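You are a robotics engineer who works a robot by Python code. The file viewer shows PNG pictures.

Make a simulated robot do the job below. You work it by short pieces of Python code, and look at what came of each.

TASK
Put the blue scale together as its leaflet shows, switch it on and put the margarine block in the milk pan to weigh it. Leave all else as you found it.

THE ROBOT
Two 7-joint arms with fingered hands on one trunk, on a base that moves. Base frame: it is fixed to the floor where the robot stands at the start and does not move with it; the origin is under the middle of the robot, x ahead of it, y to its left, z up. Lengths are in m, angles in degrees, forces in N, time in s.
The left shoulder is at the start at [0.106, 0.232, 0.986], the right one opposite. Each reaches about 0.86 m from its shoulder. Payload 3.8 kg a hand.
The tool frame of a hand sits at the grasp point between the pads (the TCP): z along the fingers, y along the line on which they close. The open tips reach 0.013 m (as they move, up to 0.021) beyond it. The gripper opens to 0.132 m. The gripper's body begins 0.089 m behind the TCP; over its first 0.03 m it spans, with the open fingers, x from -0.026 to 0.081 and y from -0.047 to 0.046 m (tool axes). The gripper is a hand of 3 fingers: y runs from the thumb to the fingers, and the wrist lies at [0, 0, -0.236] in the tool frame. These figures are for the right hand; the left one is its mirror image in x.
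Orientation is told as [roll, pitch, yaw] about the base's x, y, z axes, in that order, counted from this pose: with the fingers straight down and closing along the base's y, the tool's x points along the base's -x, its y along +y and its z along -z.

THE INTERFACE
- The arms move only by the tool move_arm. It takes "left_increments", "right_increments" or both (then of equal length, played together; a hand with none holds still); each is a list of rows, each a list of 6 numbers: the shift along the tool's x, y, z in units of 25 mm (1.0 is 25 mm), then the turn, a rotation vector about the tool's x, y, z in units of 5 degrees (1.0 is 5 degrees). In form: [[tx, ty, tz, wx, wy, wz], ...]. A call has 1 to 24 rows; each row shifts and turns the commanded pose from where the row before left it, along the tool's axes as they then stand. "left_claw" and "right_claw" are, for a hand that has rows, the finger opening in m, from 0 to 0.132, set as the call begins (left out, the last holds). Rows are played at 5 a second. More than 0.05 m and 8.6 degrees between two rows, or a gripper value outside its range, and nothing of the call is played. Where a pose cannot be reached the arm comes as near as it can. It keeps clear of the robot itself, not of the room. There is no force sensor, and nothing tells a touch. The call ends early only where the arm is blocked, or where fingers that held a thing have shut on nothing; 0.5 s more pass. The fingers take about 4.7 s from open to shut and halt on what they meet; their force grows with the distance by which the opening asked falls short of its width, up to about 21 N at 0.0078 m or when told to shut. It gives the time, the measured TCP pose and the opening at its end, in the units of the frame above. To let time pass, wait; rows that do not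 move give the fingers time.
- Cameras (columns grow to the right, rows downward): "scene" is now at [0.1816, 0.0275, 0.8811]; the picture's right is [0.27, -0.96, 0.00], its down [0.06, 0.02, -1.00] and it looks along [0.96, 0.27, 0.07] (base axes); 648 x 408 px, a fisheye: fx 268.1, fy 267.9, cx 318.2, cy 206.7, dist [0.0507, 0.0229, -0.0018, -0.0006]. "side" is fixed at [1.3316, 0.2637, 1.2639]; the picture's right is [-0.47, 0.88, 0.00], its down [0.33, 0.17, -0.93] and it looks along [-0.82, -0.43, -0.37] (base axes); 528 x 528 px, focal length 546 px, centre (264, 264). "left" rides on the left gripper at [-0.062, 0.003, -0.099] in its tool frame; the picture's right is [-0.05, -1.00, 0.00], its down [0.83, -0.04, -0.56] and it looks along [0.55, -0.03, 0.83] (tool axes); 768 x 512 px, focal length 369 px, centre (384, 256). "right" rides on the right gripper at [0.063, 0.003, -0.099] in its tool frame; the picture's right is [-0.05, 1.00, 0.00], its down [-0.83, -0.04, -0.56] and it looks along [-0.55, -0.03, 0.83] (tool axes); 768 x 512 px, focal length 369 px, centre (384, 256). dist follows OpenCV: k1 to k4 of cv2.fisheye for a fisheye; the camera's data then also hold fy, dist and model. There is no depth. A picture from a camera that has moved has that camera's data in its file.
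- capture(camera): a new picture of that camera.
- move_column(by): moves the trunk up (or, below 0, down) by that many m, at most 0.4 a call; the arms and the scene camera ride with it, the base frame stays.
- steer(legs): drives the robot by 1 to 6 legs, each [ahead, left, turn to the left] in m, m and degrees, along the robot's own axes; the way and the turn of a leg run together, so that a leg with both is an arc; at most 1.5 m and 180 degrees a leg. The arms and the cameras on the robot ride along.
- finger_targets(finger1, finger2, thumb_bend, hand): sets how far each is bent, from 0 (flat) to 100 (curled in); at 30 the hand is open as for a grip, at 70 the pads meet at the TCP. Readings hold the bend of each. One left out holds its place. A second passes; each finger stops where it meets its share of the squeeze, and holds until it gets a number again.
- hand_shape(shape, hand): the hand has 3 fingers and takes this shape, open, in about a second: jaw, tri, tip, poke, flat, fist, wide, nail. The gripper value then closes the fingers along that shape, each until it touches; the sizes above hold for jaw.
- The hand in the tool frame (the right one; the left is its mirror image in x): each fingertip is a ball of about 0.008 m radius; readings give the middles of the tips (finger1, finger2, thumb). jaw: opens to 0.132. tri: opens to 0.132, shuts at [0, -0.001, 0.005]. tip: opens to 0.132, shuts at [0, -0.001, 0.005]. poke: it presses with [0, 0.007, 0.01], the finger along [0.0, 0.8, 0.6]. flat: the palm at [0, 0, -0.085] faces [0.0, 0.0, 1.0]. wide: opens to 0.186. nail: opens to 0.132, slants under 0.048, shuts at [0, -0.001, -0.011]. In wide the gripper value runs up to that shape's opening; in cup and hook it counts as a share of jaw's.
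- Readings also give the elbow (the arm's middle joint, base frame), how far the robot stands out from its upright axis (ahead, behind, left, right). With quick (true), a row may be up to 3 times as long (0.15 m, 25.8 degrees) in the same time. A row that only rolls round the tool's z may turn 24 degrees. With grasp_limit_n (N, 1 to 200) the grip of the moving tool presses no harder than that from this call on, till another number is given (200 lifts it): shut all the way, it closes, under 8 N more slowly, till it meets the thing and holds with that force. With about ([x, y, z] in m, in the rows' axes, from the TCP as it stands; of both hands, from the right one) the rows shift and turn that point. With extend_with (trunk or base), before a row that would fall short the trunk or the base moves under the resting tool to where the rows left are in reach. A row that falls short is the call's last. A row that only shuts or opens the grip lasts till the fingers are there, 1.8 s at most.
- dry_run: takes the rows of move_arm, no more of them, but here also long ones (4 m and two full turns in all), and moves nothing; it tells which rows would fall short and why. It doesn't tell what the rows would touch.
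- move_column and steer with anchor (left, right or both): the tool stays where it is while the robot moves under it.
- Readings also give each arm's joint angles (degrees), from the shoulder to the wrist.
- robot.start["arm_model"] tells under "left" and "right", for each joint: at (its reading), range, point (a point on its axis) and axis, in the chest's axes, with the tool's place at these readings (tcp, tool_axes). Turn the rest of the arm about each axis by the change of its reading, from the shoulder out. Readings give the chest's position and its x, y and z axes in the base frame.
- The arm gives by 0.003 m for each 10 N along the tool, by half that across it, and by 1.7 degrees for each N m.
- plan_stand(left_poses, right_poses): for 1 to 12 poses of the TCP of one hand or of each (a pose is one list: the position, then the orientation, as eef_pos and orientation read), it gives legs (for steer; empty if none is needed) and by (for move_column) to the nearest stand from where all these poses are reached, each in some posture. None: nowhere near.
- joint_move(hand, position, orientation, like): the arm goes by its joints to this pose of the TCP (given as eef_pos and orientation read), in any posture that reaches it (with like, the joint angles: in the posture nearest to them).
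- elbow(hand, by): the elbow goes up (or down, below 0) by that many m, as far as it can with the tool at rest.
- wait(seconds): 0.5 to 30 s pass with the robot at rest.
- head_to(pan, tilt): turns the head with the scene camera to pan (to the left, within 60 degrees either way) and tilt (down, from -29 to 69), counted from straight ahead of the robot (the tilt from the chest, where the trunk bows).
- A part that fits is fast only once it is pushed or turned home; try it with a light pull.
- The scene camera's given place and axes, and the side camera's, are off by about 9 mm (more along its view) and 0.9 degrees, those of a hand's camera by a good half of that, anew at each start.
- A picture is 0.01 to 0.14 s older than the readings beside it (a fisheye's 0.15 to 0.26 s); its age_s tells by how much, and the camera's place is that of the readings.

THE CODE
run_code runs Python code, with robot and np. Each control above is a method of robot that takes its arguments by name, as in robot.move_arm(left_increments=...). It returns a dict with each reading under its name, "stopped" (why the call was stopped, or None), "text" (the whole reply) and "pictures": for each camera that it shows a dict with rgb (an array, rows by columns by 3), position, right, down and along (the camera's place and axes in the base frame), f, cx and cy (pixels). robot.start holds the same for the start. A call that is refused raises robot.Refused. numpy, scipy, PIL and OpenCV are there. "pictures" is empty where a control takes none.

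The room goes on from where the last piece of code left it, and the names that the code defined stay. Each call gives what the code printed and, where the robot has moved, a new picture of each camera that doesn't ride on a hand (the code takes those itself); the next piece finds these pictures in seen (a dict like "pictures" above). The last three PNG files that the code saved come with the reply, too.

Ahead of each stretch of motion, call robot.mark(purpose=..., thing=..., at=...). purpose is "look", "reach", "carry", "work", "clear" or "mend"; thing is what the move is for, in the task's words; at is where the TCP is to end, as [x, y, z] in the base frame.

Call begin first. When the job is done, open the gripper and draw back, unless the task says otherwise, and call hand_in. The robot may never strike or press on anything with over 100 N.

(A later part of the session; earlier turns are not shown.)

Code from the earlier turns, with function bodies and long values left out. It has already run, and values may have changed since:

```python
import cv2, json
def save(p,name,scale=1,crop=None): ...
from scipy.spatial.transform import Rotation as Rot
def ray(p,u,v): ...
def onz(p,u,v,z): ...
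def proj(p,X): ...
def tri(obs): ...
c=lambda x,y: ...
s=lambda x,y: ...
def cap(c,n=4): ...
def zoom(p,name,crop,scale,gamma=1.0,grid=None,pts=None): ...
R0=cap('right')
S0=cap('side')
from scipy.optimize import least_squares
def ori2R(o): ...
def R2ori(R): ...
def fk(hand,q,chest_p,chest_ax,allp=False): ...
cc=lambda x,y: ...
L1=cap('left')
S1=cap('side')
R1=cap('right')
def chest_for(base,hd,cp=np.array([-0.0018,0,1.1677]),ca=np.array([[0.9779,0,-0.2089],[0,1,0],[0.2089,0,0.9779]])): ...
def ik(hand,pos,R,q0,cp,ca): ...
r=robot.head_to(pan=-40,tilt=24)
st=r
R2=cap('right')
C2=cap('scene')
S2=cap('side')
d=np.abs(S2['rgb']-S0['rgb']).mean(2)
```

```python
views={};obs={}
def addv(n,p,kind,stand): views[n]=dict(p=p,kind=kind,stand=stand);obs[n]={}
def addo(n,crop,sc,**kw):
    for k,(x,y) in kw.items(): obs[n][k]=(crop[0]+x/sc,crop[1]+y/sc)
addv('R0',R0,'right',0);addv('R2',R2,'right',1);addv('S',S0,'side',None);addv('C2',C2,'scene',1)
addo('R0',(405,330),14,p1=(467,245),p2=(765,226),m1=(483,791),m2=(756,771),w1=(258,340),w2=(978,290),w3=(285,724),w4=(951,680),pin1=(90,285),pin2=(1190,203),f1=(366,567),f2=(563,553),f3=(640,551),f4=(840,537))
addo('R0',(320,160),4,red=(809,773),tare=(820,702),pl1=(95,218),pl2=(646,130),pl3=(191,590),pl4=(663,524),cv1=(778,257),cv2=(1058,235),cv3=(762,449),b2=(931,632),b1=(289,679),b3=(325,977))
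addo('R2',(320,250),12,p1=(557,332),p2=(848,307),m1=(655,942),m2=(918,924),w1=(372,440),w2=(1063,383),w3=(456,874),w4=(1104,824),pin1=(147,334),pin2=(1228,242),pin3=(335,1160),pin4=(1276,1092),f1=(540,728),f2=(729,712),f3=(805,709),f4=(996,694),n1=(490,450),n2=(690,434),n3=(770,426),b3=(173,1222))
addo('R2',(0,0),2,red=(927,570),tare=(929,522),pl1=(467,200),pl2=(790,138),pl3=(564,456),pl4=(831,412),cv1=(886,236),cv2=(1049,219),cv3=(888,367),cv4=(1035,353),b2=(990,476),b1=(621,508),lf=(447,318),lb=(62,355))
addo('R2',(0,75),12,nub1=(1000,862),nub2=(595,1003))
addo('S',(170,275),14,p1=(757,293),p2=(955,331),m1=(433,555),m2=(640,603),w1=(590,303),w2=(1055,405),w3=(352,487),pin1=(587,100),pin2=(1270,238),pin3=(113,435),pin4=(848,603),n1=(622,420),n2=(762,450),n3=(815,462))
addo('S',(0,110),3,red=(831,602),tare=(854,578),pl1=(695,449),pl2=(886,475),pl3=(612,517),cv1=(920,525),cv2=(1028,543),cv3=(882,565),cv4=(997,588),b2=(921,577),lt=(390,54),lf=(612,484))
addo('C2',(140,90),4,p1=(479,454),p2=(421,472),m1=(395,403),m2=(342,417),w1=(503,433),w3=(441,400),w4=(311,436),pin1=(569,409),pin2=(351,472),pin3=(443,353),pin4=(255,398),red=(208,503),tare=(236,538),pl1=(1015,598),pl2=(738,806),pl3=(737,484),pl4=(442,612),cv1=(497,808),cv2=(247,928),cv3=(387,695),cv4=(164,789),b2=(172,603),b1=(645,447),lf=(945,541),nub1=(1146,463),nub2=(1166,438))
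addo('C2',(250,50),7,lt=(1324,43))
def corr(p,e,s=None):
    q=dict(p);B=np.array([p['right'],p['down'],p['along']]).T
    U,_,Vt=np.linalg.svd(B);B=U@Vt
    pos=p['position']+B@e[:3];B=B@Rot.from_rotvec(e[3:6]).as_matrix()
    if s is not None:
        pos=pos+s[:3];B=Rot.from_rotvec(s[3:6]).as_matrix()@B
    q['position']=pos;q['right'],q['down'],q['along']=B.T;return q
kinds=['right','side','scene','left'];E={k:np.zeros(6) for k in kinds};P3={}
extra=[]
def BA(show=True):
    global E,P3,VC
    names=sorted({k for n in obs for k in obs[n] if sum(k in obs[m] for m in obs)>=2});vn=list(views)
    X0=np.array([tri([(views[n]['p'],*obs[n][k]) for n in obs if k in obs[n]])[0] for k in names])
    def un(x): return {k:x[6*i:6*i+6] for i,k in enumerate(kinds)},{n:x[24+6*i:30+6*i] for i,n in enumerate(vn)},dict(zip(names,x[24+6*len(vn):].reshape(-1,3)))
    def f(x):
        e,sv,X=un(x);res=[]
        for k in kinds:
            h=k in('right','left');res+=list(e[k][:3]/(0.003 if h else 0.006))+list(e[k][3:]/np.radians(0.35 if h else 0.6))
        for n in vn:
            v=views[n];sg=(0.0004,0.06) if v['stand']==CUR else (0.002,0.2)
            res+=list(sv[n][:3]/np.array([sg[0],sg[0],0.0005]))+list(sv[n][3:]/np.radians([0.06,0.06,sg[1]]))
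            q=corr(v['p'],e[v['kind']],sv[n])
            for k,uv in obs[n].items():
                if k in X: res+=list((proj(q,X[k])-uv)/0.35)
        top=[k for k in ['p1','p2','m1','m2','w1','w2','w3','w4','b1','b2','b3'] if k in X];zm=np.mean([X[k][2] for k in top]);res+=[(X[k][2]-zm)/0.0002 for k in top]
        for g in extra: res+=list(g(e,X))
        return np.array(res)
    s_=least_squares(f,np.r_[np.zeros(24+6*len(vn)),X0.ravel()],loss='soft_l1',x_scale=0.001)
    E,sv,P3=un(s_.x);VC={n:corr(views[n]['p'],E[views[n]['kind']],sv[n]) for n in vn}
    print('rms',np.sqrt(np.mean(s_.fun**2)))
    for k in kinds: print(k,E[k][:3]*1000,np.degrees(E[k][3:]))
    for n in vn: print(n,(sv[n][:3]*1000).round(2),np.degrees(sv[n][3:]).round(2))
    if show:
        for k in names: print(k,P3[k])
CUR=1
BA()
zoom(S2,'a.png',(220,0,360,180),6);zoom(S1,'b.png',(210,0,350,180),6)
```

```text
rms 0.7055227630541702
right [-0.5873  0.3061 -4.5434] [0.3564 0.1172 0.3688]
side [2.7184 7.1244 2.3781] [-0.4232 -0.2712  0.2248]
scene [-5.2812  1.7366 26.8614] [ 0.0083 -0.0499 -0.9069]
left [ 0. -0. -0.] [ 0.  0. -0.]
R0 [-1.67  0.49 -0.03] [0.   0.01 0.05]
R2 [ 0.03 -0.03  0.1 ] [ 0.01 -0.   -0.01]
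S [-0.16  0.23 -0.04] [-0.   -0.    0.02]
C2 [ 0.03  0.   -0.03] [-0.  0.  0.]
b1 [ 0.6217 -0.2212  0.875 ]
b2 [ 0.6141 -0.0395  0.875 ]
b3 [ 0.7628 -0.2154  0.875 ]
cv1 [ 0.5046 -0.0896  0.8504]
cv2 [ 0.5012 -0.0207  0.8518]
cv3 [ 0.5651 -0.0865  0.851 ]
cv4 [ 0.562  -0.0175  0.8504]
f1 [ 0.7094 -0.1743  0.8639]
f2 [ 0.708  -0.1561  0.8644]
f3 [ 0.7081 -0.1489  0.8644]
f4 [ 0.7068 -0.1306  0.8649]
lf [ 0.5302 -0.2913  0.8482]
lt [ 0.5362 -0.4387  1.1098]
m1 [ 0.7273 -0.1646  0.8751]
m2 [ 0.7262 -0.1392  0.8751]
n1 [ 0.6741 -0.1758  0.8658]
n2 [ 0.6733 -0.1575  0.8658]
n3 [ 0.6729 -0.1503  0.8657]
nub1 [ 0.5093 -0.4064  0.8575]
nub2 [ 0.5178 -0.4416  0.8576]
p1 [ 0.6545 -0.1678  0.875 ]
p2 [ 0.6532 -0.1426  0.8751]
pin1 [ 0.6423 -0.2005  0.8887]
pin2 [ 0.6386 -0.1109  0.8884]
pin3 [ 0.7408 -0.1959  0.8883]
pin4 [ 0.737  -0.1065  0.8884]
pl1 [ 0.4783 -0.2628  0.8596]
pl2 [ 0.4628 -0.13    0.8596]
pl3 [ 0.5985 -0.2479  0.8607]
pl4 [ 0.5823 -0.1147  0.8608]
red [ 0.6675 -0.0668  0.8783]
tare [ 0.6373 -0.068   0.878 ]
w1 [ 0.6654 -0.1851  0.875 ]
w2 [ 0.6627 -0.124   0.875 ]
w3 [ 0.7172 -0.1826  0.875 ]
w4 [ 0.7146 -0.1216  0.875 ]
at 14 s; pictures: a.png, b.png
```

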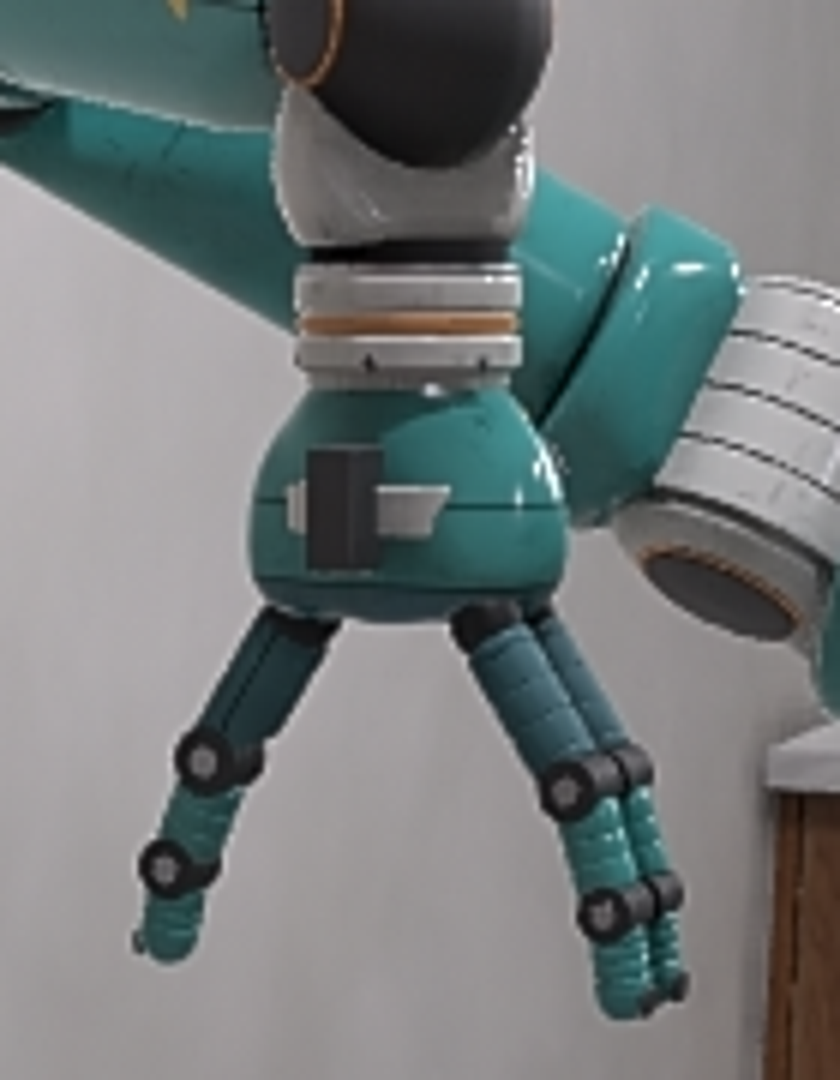

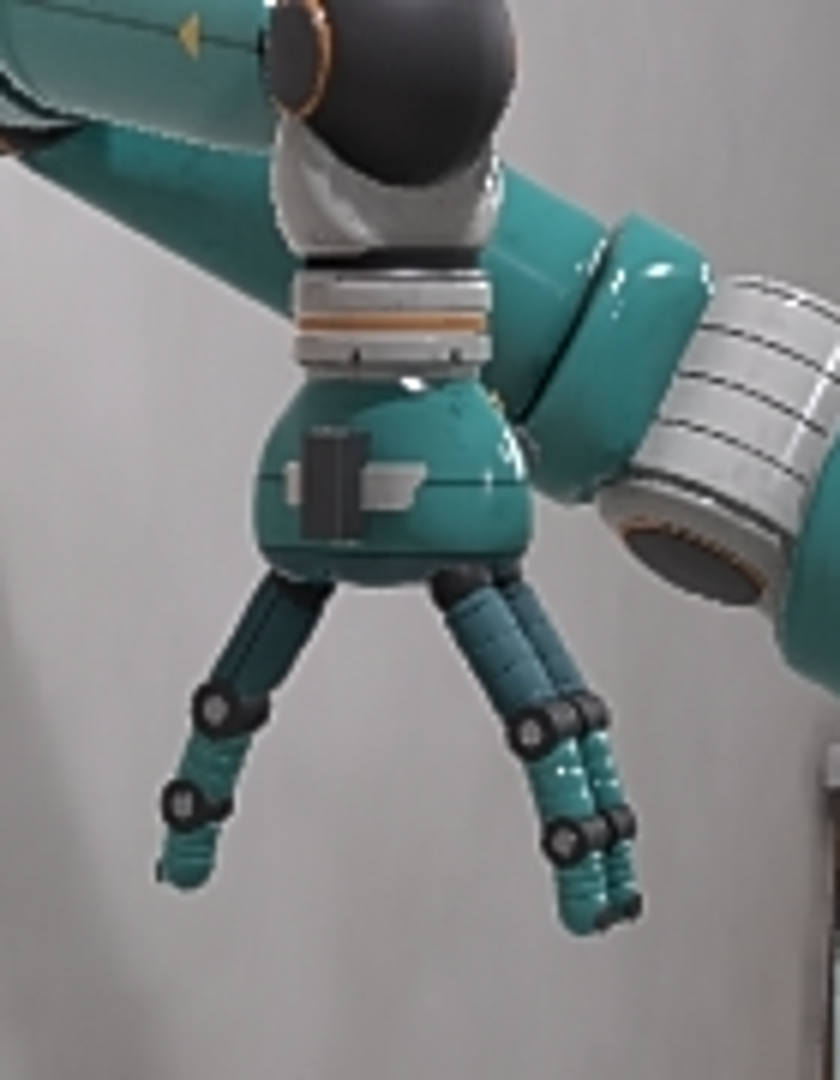

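```python
def pose(h='right'): return np.array(st[h+'_eef_pos']),np.array(st[h+'_orientation'],float)
def plan(wps,start,step=0.03,astep=8.0,blend=0.04,ease=True):
    # wps: list of (pos, euler); euler angles are interpolated as given (yaw may run past 180)
    W=[np.r_[start[0],start[1]]]+[np.r_[np.array(p,float),np.array(o,float)] for p,o in wps]
    def ln(a,b):
        return max(np.linalg.norm(a[:3]-b[:3])/step,np.linalg.norm(a[3:]-b[3:])/astep,1e-9)
    pts=[W[0]]
    for i in range(1,len(W)-1):
        a,b,c_=W[i-1],W[i],W[i+1]
        fa=min(0.5,blend/max(np.linalg.norm(a[:3]-b[:3]),1e-6));fc=min(0.5,blend/max(np.linalg.norm(c_[:3]-b[:3]),1e-6))
        A=b+(a-b)*fa;C=b+(c_-b)*fc
        pts+=[(1-t)**2*A+2*t*(1-t)*b+t*t*C for t in np.linspace(0,1,15)]
    pts.append(W[-1]);pts=np.array(pts)
    s_=np.r_[0,np.cumsum([ln(a,b) for a,b in zip(pts[:-1],pts[1:])])];L=s_[-1]
    n=int(np.ceil(L))
    if ease and L>1.5:
        n=int(np.ceil(L+1));w=np.ones(n);w[0]=w[-1]=0.5
    else: w=np.ones(n)
    t=np.cumsum(w)/w.sum()*L
    return np.array([np.interp(t,s_,pts[:,j]) for j in range(6)]).T
def torows(Q,start):
    p,R=np.array(start[0]),ori2R(start[1]);rows=[]
    for q in Q:
        R2_=ori2R(q[3:]);rows.append([float(x) for x in np.r_[R.T@(q[:3]-p)/0.025,Rot.from_matrix(R.T@R2_).as_rotvec(degrees=True)/5]]);p,R=q[:3],R2_
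    return rows
CMD={}
def rep(h='right'):
    print('t',st['time'],'stop',st['stopped'],'\n pos',st[h+'_eef_pos'],'ori',st[h+'_orientation'],'open',st[h+'_opening'],'bend',st[h+'_bend'],'\n tips',st[h+'_fingertips'],'\n q',st[h+'_joint angles'],'elbow',st[h+'_elbow'],'chest',st['chest position'],'base',st['robot x, y, heading'])
def go(wps,h='right',claw=None,dry=False,kw={},hold=0,**k):
    global st
    start=CMD.get(h) or pose(h)
    Q=plan(wps,start,**k);rows=torows(Q,start)+[[0.]*6]*hold
    if dry:
        print(len(rows),'rows')
        if len(rows)>24: rows=torows(Q[::-1][::2][::-1],start)
        print(robot.dry_run(**{h+'_increments':rows})['text']);return
    for i in range(0,len(rows),24):
        a={h+'_increments':rows[i:i+24]};a.update(kw)
        if claw is not None: a[h+'_claw']=claw
        st=robot.move_arm(**a)
        if st['stopped']: CMD[h]=None;print(st['text']);break
    else: CMD[h]=(Q[-1][:3].copy(),Q[-1][3:].copy())
    rep(h)
o1=[0,-6,13.5]
w=[((0.455,-0.33,0.99),(0,-5,10)),((0.478,-0.413,0.915),o1)]
go(w,dry=True,blend=0.08)
```

```text
12 rows
every row is in reach
right fingertips at the last pose, as now bent (base frame): [[0.449, -0.344, 0.908], [0.473, -0.338, 0.911], [0.495, -0.486, 0.91]]
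at 14 s; pictures: scene, side
```

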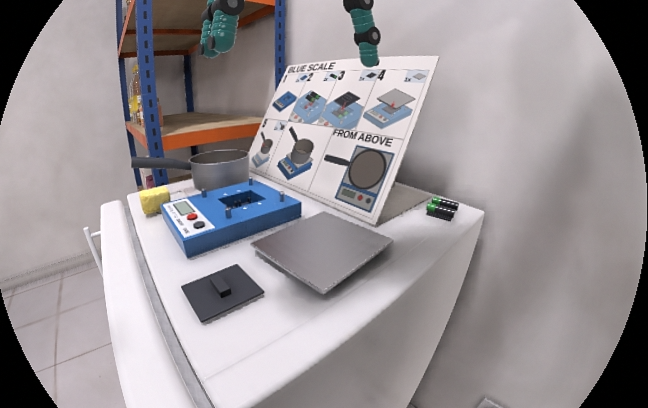

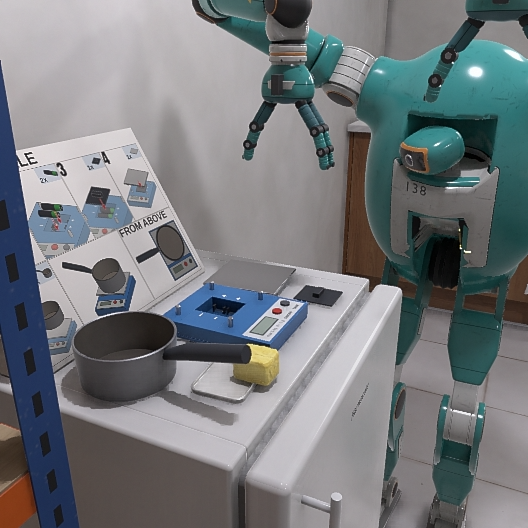

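```python
stS2=st
robot.mark(purpose='reach',thing='first battery of the blue scale',at=[0.485,-0.412,0.868])
go(w,claw=0.024,blend=0.08)
R3=cap('right');C3=cap('scene');S3=cap('side');st3=st
save(R3,'r.png',2);zoom(C3,'c.png',(380,40,540,240),6)
```

```text
t 16.7 stop None 
 pos [0.4784, -0.4115, 0.914] ori [0.3, -5.8, 13.2] open 0.0241 bend [63.0, 63.0, 62.0] 
 tips [[0.0122, 0.0196, 0.0055], [-0.0117, 0.0191, 0.0057], [-0.0003, -0.0206, 0.0039]] 
 q [103.8, 110.0, -112.2, 110.8, 99.6, -60.0, -86.7] elbow [0.1889, -0.4684, 1.2675] chest [0.1087, 0.0774, 1.1679] base [0.1078, 0.0739, -0.1]
at 17 s; pictures: scene, side, r.png, c.png
```

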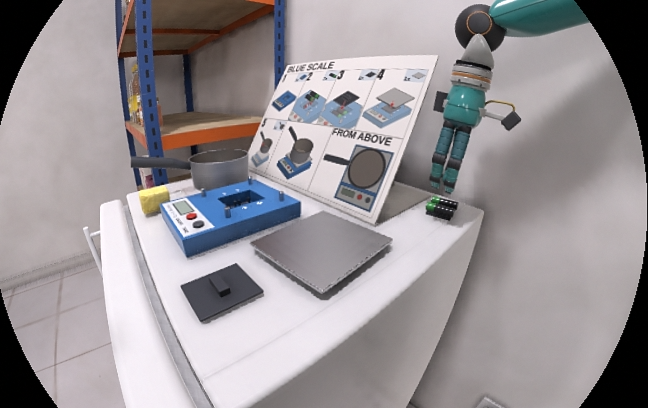

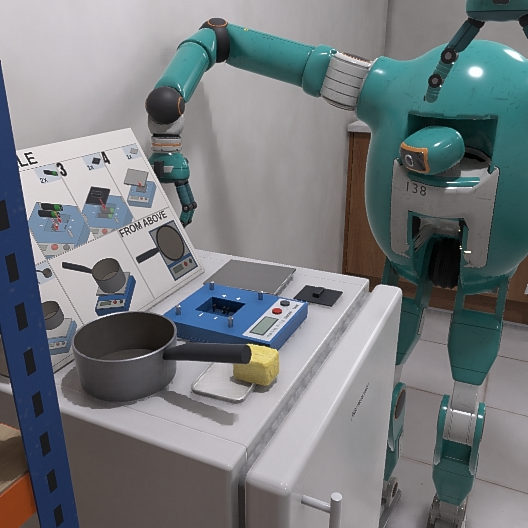

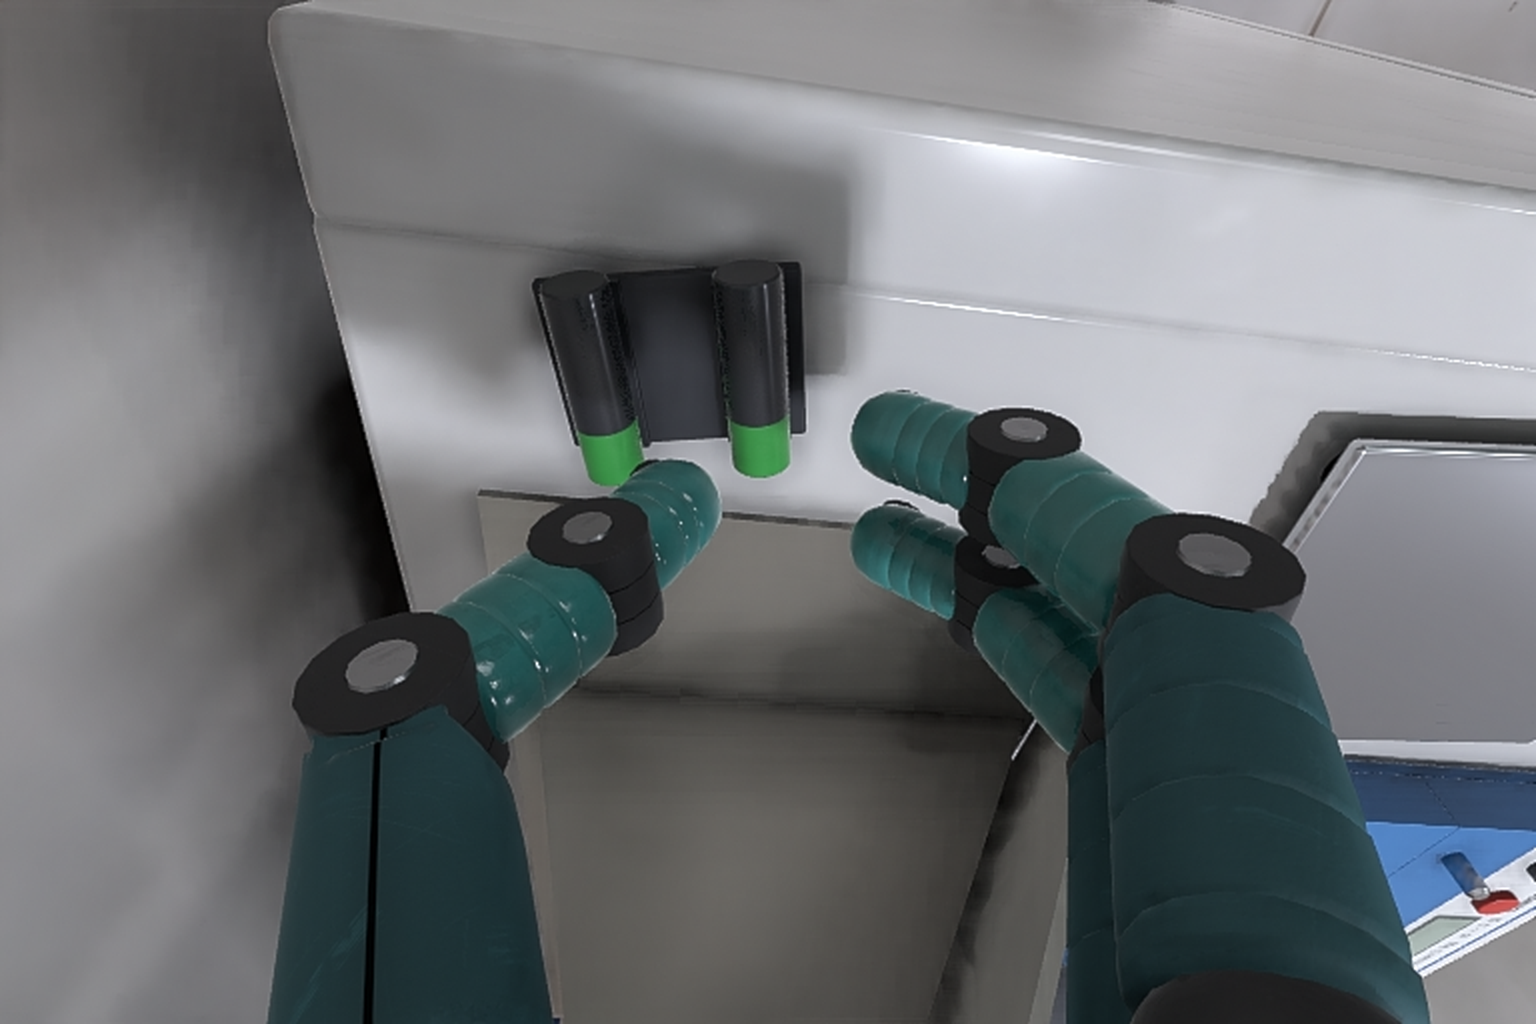

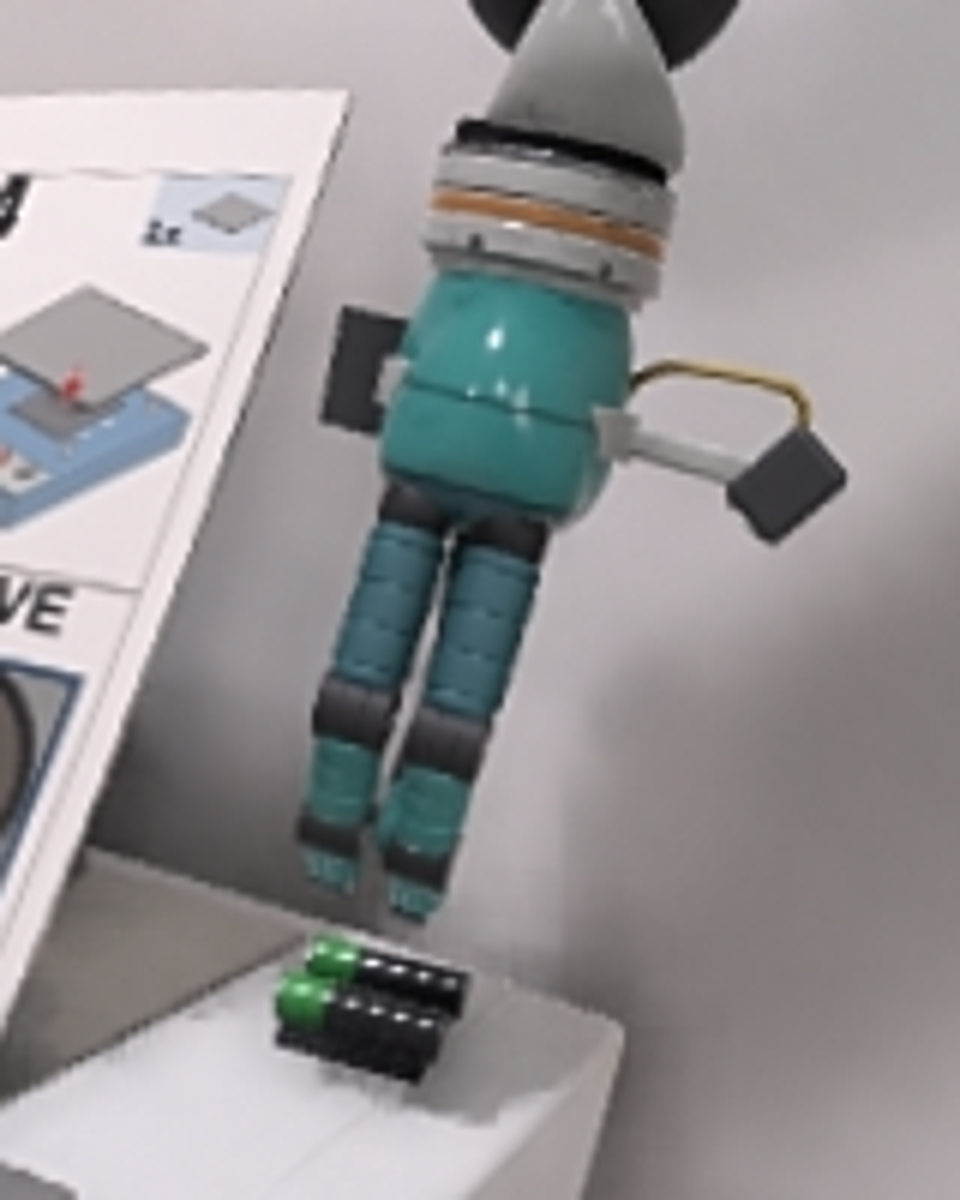

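```python
def tipsw(s_,h='right'): return np.array(s_[h+'_eef_pos'])+(ori2R(s_[h+'_orientation'])@np.array(s_[h+'_fingertips']).T).T
def circ(q,X,r,n=24):
    d=X-q['position'];d/=np.linalg.norm(d);a=np.cross(d,[0.3,0.9,0.1]);a/=np.linalg.norm(a);b=np.cross(d,a)
    return [proj(q,X+r*(np.cos(t)*a+np.sin(t)*b)) for t in np.linspace(0,2*np.pi,n,endpoint=False)]
q=corr(R3,E['right'])
zoom(R3,'a.png',(250,115,420,255),9,0.55)
zoom(R3,'b.png',(255,180,555,340),5,0.7,pts=sum([circ(q,X,0.008) for X in tipsw(st3)],[]))
zoom(R3,'c.png',(640,195,768,490),5,0.8)
```

```text
at 17 s; pictures: a.png, b.png, c.png
```

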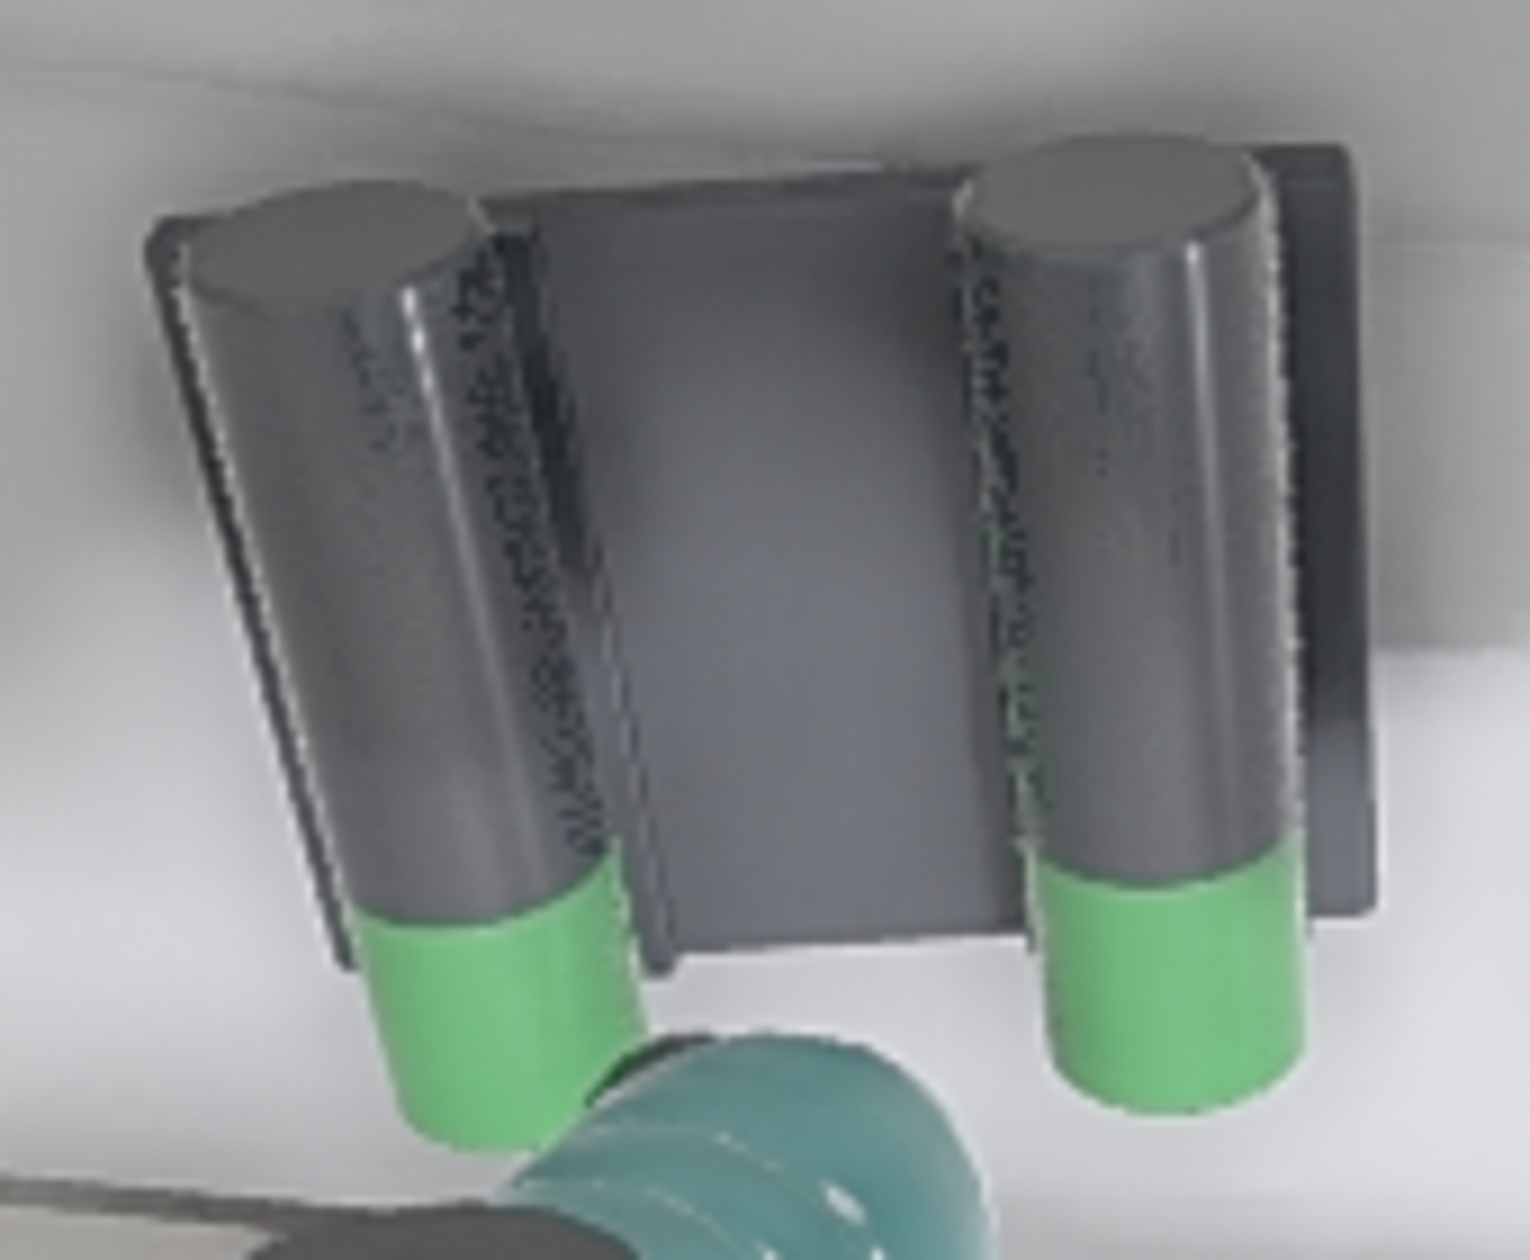

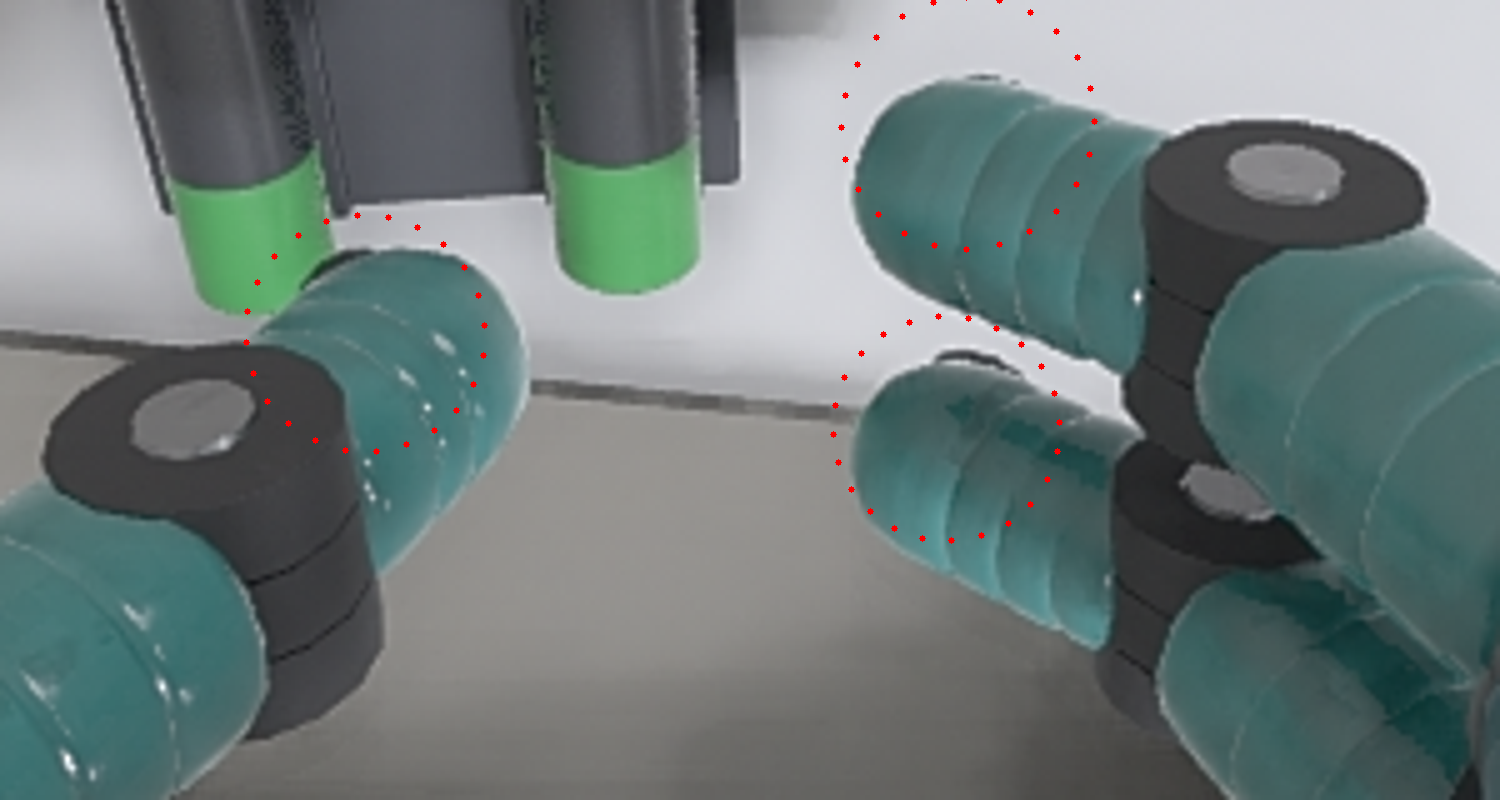

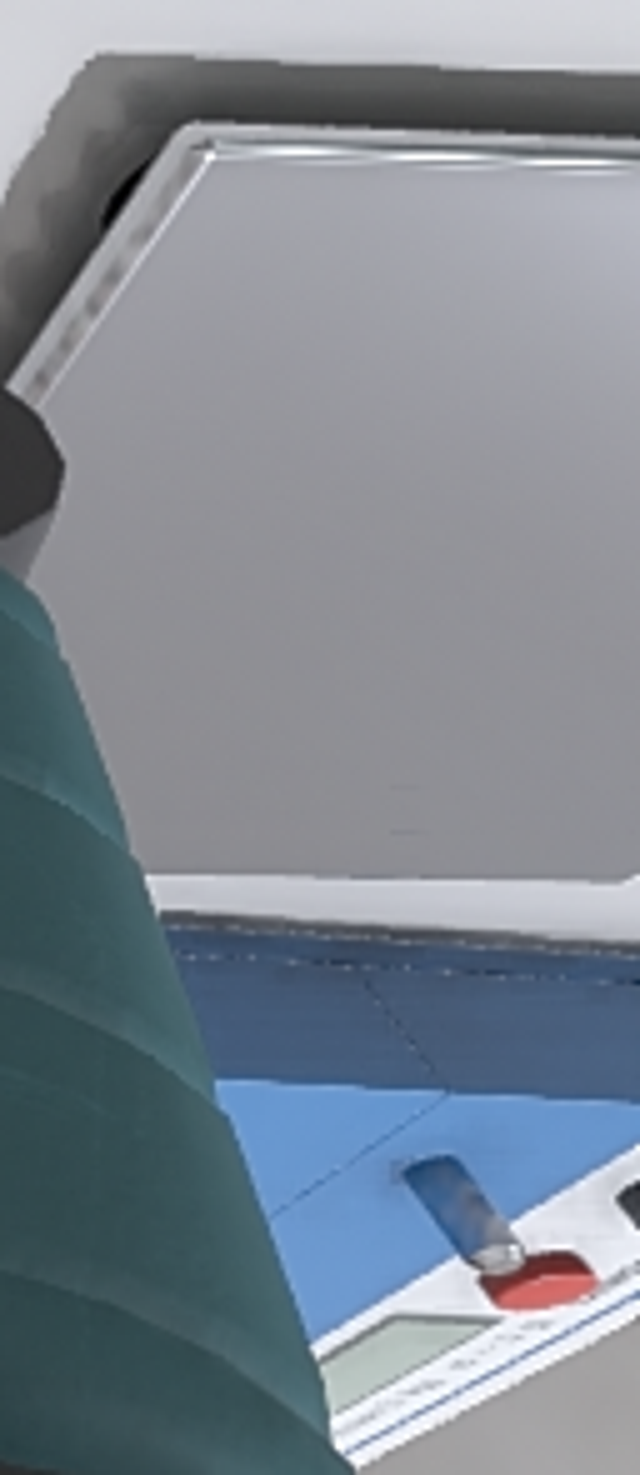

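```python
addv('R3',R3,'right',1)
addo('R3',(250,115),9,e1=(1113,193),e2=(337,245),t1=(1349,146),t2=(1377,912),t3=(672,975))
addo('R3',(640,195),5,pl1=(207,148),pl4=(637,881),pin2=(498,1256),red=(541,1288))
addo('R3',(0,0),2,lb=(479,493))
addo('R2',(0,75),12,e1=(485,165),t1=(752,128),t2=(1168,735),t3=(690,905))
addo('C2',(140,90),4,lb=(1175,420))
def raydist(q,uv,X):
    o,d=ray(q,*uv);v=X-o;return np.linalg.norm(v-(v@d)*d)
T3=np.array(st3['right_eef_pos'])+(ori2R(st3['right_orientation'])@np.array([[0.012,0.0194,0.0056],[-0.012,0.0194,0.0056],[0,-0.0206,0.0042]]).T).T
topen=np.array([[0.012,0.074,0.005],[-0.012,0.074,0.005],[0,-0.075,0.004]])
T2=np.array(stS2['right_eef_pos'])+(ori2R(stS2['right_orientation'])@topen.T).T
T1=np.array([0.3822,-0.2195,1.0782])+(ori2R([0,0,0.1])@topen.T).T
def g1(e,X):
    q=corr(R3,e['right']);res=[]
    for T,uv in zip(T3,[(963,190),(950,461),(408,370)]): res+=list((proj(q,T)-(np.array([255,180])+np.array(uv)/5))/1.5)
    q=corr(R2,e['right'])
    for T,rr,pp in zip(T2,[0.007,0.007,0.0081],[[(1171,418),(1182,392),(1200,378),(1228,374)],[(1141,528),(1150,503),(1170,492),(1190,490)],[(427,520),(418,492),(398,476),(372,472)]]):
        res+=[(raydist(q,np.array(uv)/2,T)-rr)/0.0007 for uv in pp]
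    q=corr(S2,e['side'])
    for T,uv,o in [(T2[2],(170,935),220),(T2[1],(622,992),220),(T1[2],(186,864),210),(T1[1],(582,910),210)]:
        res+=list((proj(q,T)-(np.array([o,0])+np.array(uv)/6))/0.8)
    q=corr(C2,e['scene']);res+=list((proj(q,T2[2])-(np.array([250,50])+np.array([834,60])/7))/1.0)
    return res
extra=[g1]
BA()
q=VC['R3']
zoom(R3,'b.png',(255,180,555,340),5,0.7,pts=sum([circ(q,X,rr) for X,rr in zip(T3,[0.007,0.007,0.0081])],[]))
zoom(R2,'a.png',(100,150,700,330),2.5,0.7,pts=sum([circ(VC['R2'],X,rr) for X,rr in zip(T2,[0.007,0.007,0.0081])],[]))
```

```text
rms 0.8490088908291806
right [ -2.4658  -2.7748 -13.4687] [-0.0024 -0.1176  0.0515]
side [ 2.3347  2.4228 -0.6288] [-0.3446 -0.3693  0.1199]
scene [ 3.3782 -2.2188 21.9809] [ 0.063  -0.4489 -0.9801]
left [ 0. -0.  0.] [-0. -0. -0.]
R0 [-1.67 -0.08 -0.18] [ 0.    0.05 -0.02]
R2 [ 0.14 -0.06  0.15] [-0.03 -0.01  0.  ]
S [-0.39  0.36  0.09] [-0.01  0.02 -0.02]
C2 [ 0.1   0.03 -0.12] [0.   0.01 0.02]
R3 [-0.18  0.02  0.05] [ 0.05 -0.02  0.  ]
b1 [ 0.6182 -0.2252  0.8797]
b2 [ 0.6093 -0.0424  0.8797]
b3 [ 0.7615 -0.2192  0.8797]
cv1 [ 0.4994 -0.0933  0.8549]
cv2 [ 0.4957 -0.0241  0.856 ]
cv3 [ 0.5602 -0.09    0.8554]
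cv4 [ 0.5568 -0.0205  0.8547]
e1 [ 0.457  -0.4233  0.8633]
f1 [ 0.7064 -0.1778  0.8689]
f2 [ 0.705  -0.1594  0.8692]
f3 [ 0.7051 -0.1522  0.8691]
f4 [ 0.7037 -0.1337  0.8695]
lb [ 0.5336 -0.485   0.8547]
lf [ 0.5261 -0.2963  0.8528]
lt [ 0.5328 -0.4444  1.1159]
m1 [ 0.7248 -0.1678  0.8798]
m2 [ 0.7235 -0.1423  0.8798]
n1 [ 0.6709 -0.1793  0.8704]
n2 [ 0.67   -0.1609  0.8704]
n3 [ 0.6696 -0.1537  0.8703]
nub1 [ 0.5056 -0.4135  0.8617]
nub2 [ 0.5144 -0.4496  0.8617]
p1 [ 0.6509 -0.1713  0.8797]
p2 [ 0.6495 -0.1458  0.8798]
pin1 [ 0.6387 -0.2042  0.8935]
pin2 [ 0.6343 -0.1139  0.893 ]
pin3 [ 0.7385 -0.1993  0.8933]
pin4 [ 0.7342 -0.1092  0.8931]
pl1 [ 0.4735 -0.267   0.8653]
pl2 [ 0.4574 -0.1339  0.8643]
pl3 [ 0.5949 -0.2524  0.8653]
pl4 [ 0.5773 -0.1181  0.8655]
red [ 0.6638 -0.0696  0.8826]
t1 [ 0.4566 -0.4117  0.8534]
t2 [ 0.4986 -0.4014  0.8556]
t3 [ 0.5076 -0.4403  0.859 ]
tare [ 0.633  -0.0709  0.8826]
w1 [ 0.6621 -0.1887  0.8797]
w2 [ 0.659  -0.1271  0.8797]
w3 [ 0.7147 -0.186   0.8797]
w4 [ 0.7115 -0.1245  0.8797]
at 17 s; pictures: b.png, a.png
```

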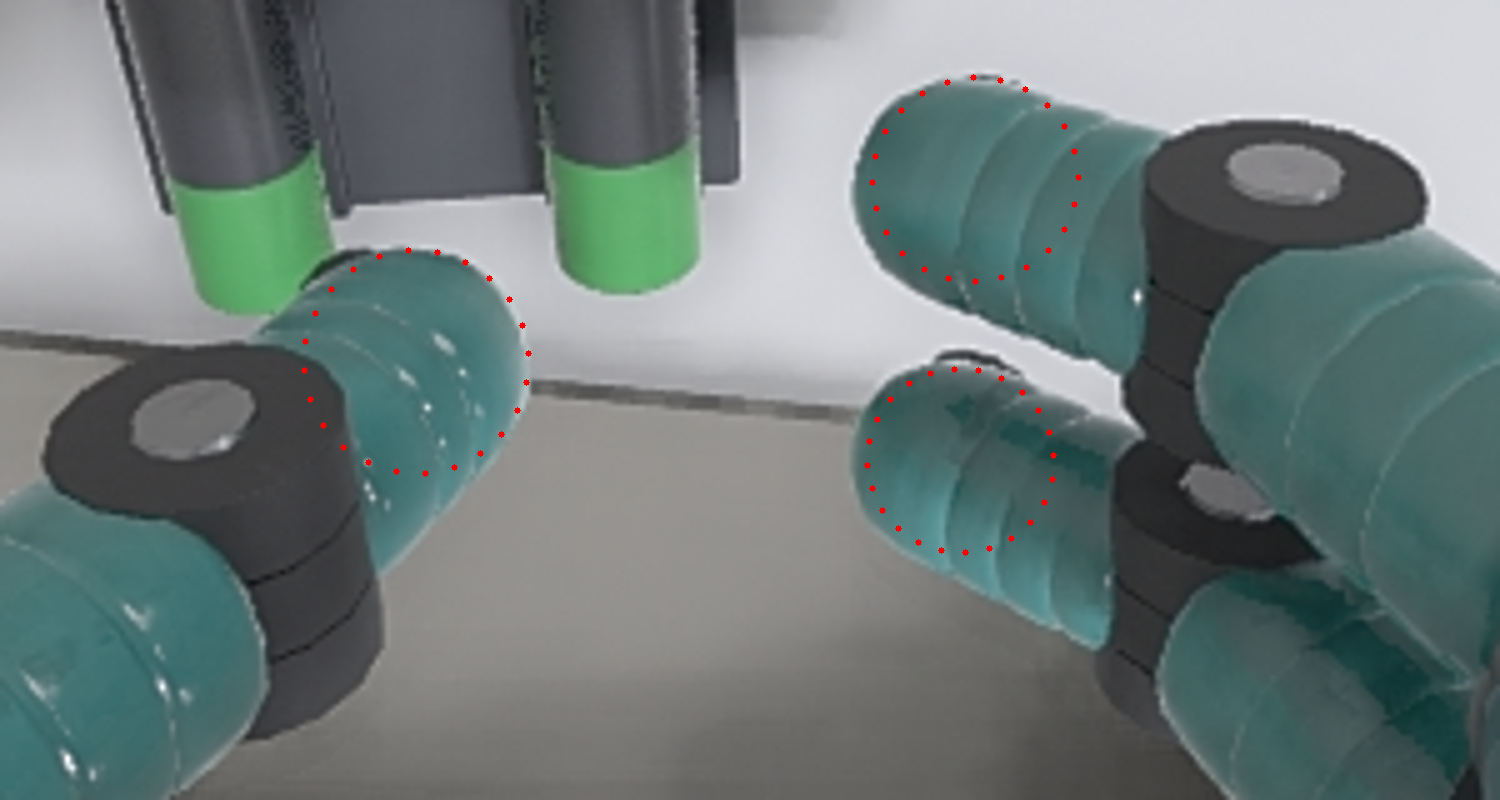

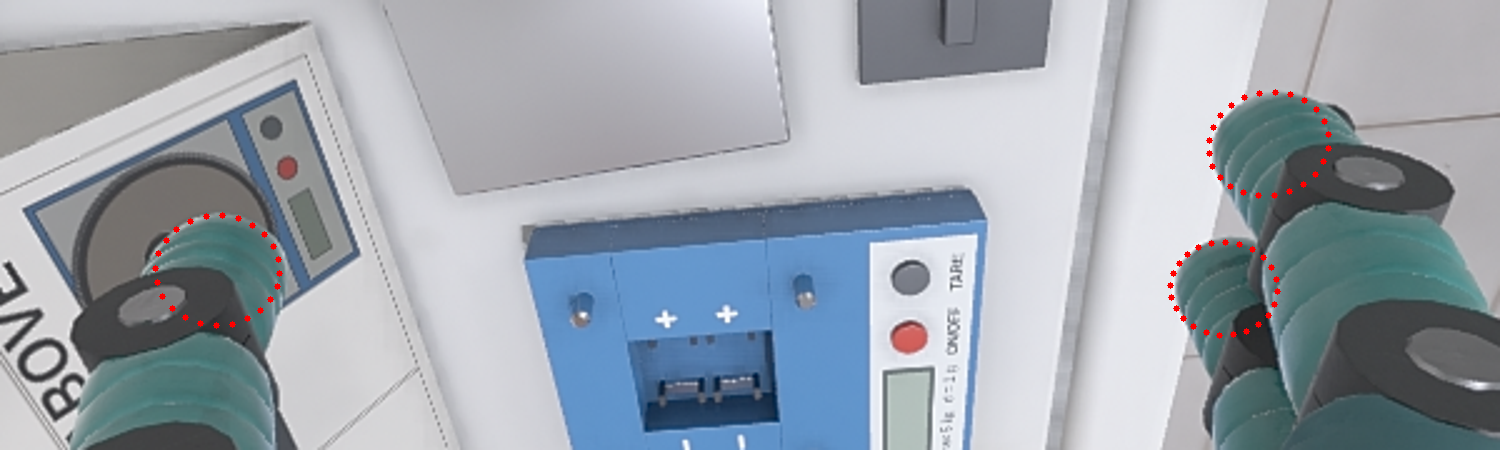

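```python
q=VC['R3'];a=lambda x,y:(250+x/9,115+y/9)
zc=0.8625
cells=[]
for n,f,nt in [((1113,193),(1168,1112),(1108,251)),((337,245),(505,1153),(305,306))]:
    A=onz(q,*a(*n),zc);B=onz(q,*a(*f),zc+0.0072);A2=onz(q,*a(*nt),zc+0.0072)
    print(A,A2,B,np.linalg.norm((B-A)[:2]),np.degrees(np.arctan2(*(B-A)[[1,0]])),(A+B)/2)
for l,r_ in [((955,215),(1272,195)),((1042,1030),(1308,1020)),((185,275),(488,215)),((372,1010),(642,990))]:
    A=onz(q,*a(*l),zc);B=onz(q,*a(*r_),zc);print((A+B)/2,np.linalg.norm(A-B))
```

```text
[ 0.4573 -0.4232  0.8625] [ 0.4571 -0.4234  0.8697] [ 0.5043 -0.4125  0.8697] 0.04821317609983527 12.839819905426413 [ 0.4808 -0.4179  0.8661]
[ 0.4661 -0.4588  0.8625] [ 0.466  -0.4588  0.8697] [ 0.5132 -0.4477  0.8697] 0.048389979329379024 13.195107613063369 [ 0.4897 -0.4532  0.8661]
[ 0.4579 -0.4231  0.8625] 0.014876193873799423
[ 0.5036 -0.4122  0.8625] 0.014853390857278341
[ 0.4661 -0.4588  0.8625] 0.014978321489733852
[ 0.5082 -0.4489  0.8625] 0.01512942185613519
at 17 s; pictures: none, as the robot has not moved
```

```python
def intool(p,s_,h='right'):
    q=corr(p,E[h]);R=ori2R(s_[h+'_orientation']);o=dict(q)
    o['position']=R.T@(q['position']-s_[h+'_eef_pos'])
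    for k in('right','down','along'): o[k]=R.T@q[k]
    return o
TC=intool(R3,st3);print(TC['position'],intool(R2,stS2)['position'])
def onx(p,u,v,x):
    o,d=ray(p,u,v);return o+d*(x-o[0])/d[0]
for x in (0.0095,0.0105,0.0115):
    print(onx(TC,255+195/5,180+418/5,x),onx(TC,255+1285/5,180+173/5,x+0.011),onx(TC,381/2,665/2,x+0.001),onx(TC,1214/2,553/2,x+0.012))
```

```text
[ 0.0723 -0.0002 -0.1081] [ 0.0721  0.0018 -0.1087]
[ 0.0095 -0.031  -0.0159] [ 0.0205  0.0345 -0.0115] [ 0.0105 -0.0499 -0.0447] [ 0.0215  0.0456 -0.0437]
[ 0.0105 -0.0305 -0.0173] [ 0.0215  0.0338 -0.0133] [ 0.0115 -0.0491 -0.0457] [ 0.0225  0.0447 -0.0449]
[ 0.0115 -0.03   -0.0188] [ 0.0225  0.0331 -0.0152] [ 0.0125 -0.0483 -0.0468] [ 0.0235  0.0438 -0.0462]
at 17 s; pictures: none, as the robot has not moved
```

```python
r=robot.capture(camera='right');print(r.keys(),r['pictures']['right']['position'],R3['position'])
for p,s_ in [(R0,robot.start),(R1,{'right_eef_pos':[0.3822,-0.2195,1.0782],'right_orientation':[0,0,0.1]}),(R2,stS2),(R3,st3)]:
    R=ori2R(s_['right_orientation']);print(R.T@(p['position']-s_['right_eef_pos']),R.T@p['right'],R.T@p['along'])
for s_ in (stS2,st3):
    p,R=fk('right',s_['right_joint angles'],np.array(s_['chest position']),s_['chest axes']);print(p,R2ori(R),s_['right_eef_pos'])
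print(robot.dry_run(right_increments=[[0,0,0.01,0,0,0]]))
print(tipsw(st3))
```

```text
dict_keys(['stopped', 'text', 'taken', 'pictures']) [ 0.408  -0.4267  1.0056] [ 0.408  -0.4267  1.0056]
[ 0.0607  0.0024 -0.099 ] [-0.0538  0.9985 -0.0006] [-0.5541 -0.0293  0.8319]
[ 0.0631  0.0034 -0.1001] [-0.0531  0.9986 -0.0008] [-0.5517 -0.0288  0.8335]
[ 0.0622  0.0037 -0.099 ] [-0.0533  0.9986  0.0001] [-0.553  -0.0297  0.8327]
[ 0.0624  0.0018 -0.0984] [-0.051   0.9986 -0.    ] [-0.5542 -0.0282  0.8318]
[ 0.491  -0.1412  1.0804] [ 0.0119 -0.0966  0.0297] [0.4902, -0.1414, 1.0805]
[ 0.4781 -0.4127  0.9134] [ 0.3407 -5.7559 13.2244] [0.4784, -0.4115, 0.914]
{'stopped': None, 'text': 'every row is in reach\nright fingertips at the last pose, as now bent (base frame): [[0.462, -0.397, 0.908], [0.485, -0.392, 0.91], [0.483, -0.433, 0.91]]', 'every row is in reach': '', 'right fingertips at the last pose, as now bent (base frame)': [[0.462, -0.397, 0.908], [0.485, -0.392, 0.91], [0.483, -0.433, 0.91]], 'pictures': {}}
[[ 0.4626 -0.395   0.9074]
 [ 0.4859 -0.3901  0.9096]
 [ 0.4838 -0.4314  0.91  ]]
at 17 s; pictures: scene, side
```

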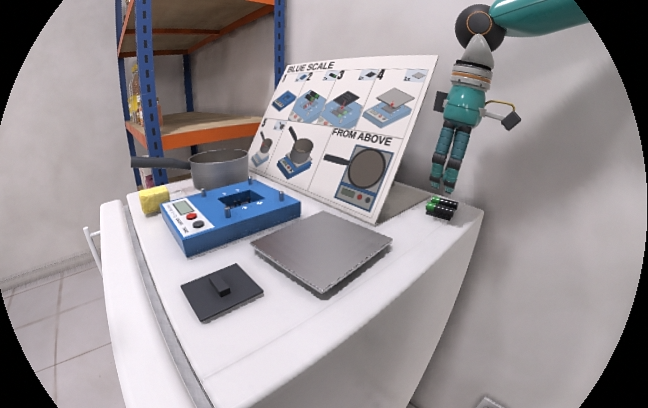

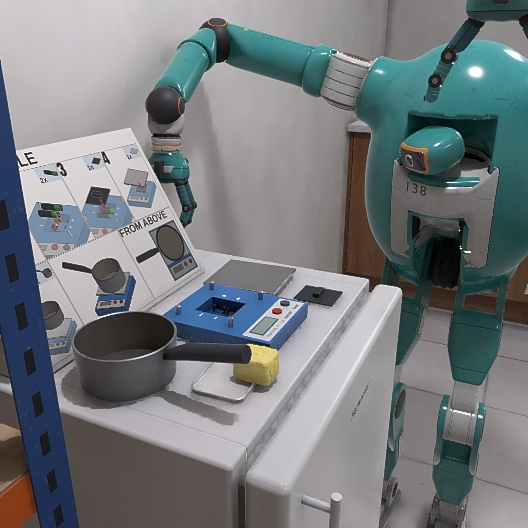

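```python
MP=np.array([0.0620,0.0031,-0.0991])
mr=np.array([-0.0525,0.9986,-0.0005]);ma=np.array([-0.5538,-0.0288,0.8321]);MB=np.array([mr,np.cross(ma,mr),ma]).T;U,_,Vt=np.linalg.svd(MB);MB=U@Vt
def tcp_from(p):
    B=np.array([p['right'],p['down'],p['along']]).T;U,_,Vt=np.linalg.svd(B);R=U@Vt@MB.T
    return p['position']-R@MP,R
def toW(p,X):
    t,R=tcp_from(p);return t+(R@np.array(X).T).T
tips3=np.array([[0.012,0.0194,0.0056],[-0.012,0.0194,0.0056],[0,-0.0206,0.0042]])
T3=toW(R3,tips3);T2=toW(R2,topen);T1=toW(R1,topen)
BA(False)
q=VC['R3'];print(P3['e1'],P3['nub1'],P3['nub2'],P3['p1'],P3['t2'])
zc=0.8625
for n,f in [((1113,193),(1168,1112)),((337,245),(505,1153))]:
    A=onz(q,*a(*n),zc);B=onz(q,*a(*f),zc+0.0072);print((A+B)/2)
t,R=tcp_from(R3);print(t,R2ori(R),CMD)
```

```text
rms 0.8290492259300482
right [ -3.0468  -3.1353 -13.5946] [ 0.0019 -0.0457  0.0953]
side [ 2.2115  2.8133 -0.4579] [-0.3022 -0.3218  0.1232]
scene [ 3.5454 -2.256  21.8206] [ 0.0437 -0.441  -0.974 ]
left [-0.  0. -0.] [ 0. -0.  0.]
R0 [-1.58 -0.18 -0.17] [-0.    0.04 -0.01]
R2 [ 0.2  -0.07  0.26] [-0.04 -0.02  0.01]
S [-0.29  0.23  0.07] [-0.01  0.01  0.01]
C2 [ 0.08  0.02 -0.11] [0.   0.01 0.01]
R3 [-0.22  0.05 -0.03] [ 0.05 -0.01  0.  ]
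[ 0.4567 -0.4236  0.8627] [ 0.5053 -0.4133  0.8617] [ 0.5141 -0.4494  0.8617] [ 0.6507 -0.1714  0.8797] [ 0.4985 -0.4017  0.8551]
[ 0.4803 -0.4183  0.8661]
[ 0.4891 -0.4536  0.8661]
[ 0.4784 -0.4128  0.9133] [ 0.267  -5.8285 13.2911] {'right': (array([ 0.478, -0.413,  0.915]), array([ 0. , -6. , 13.5]))}
at 17 s; pictures: none, as the robot has not moved
```

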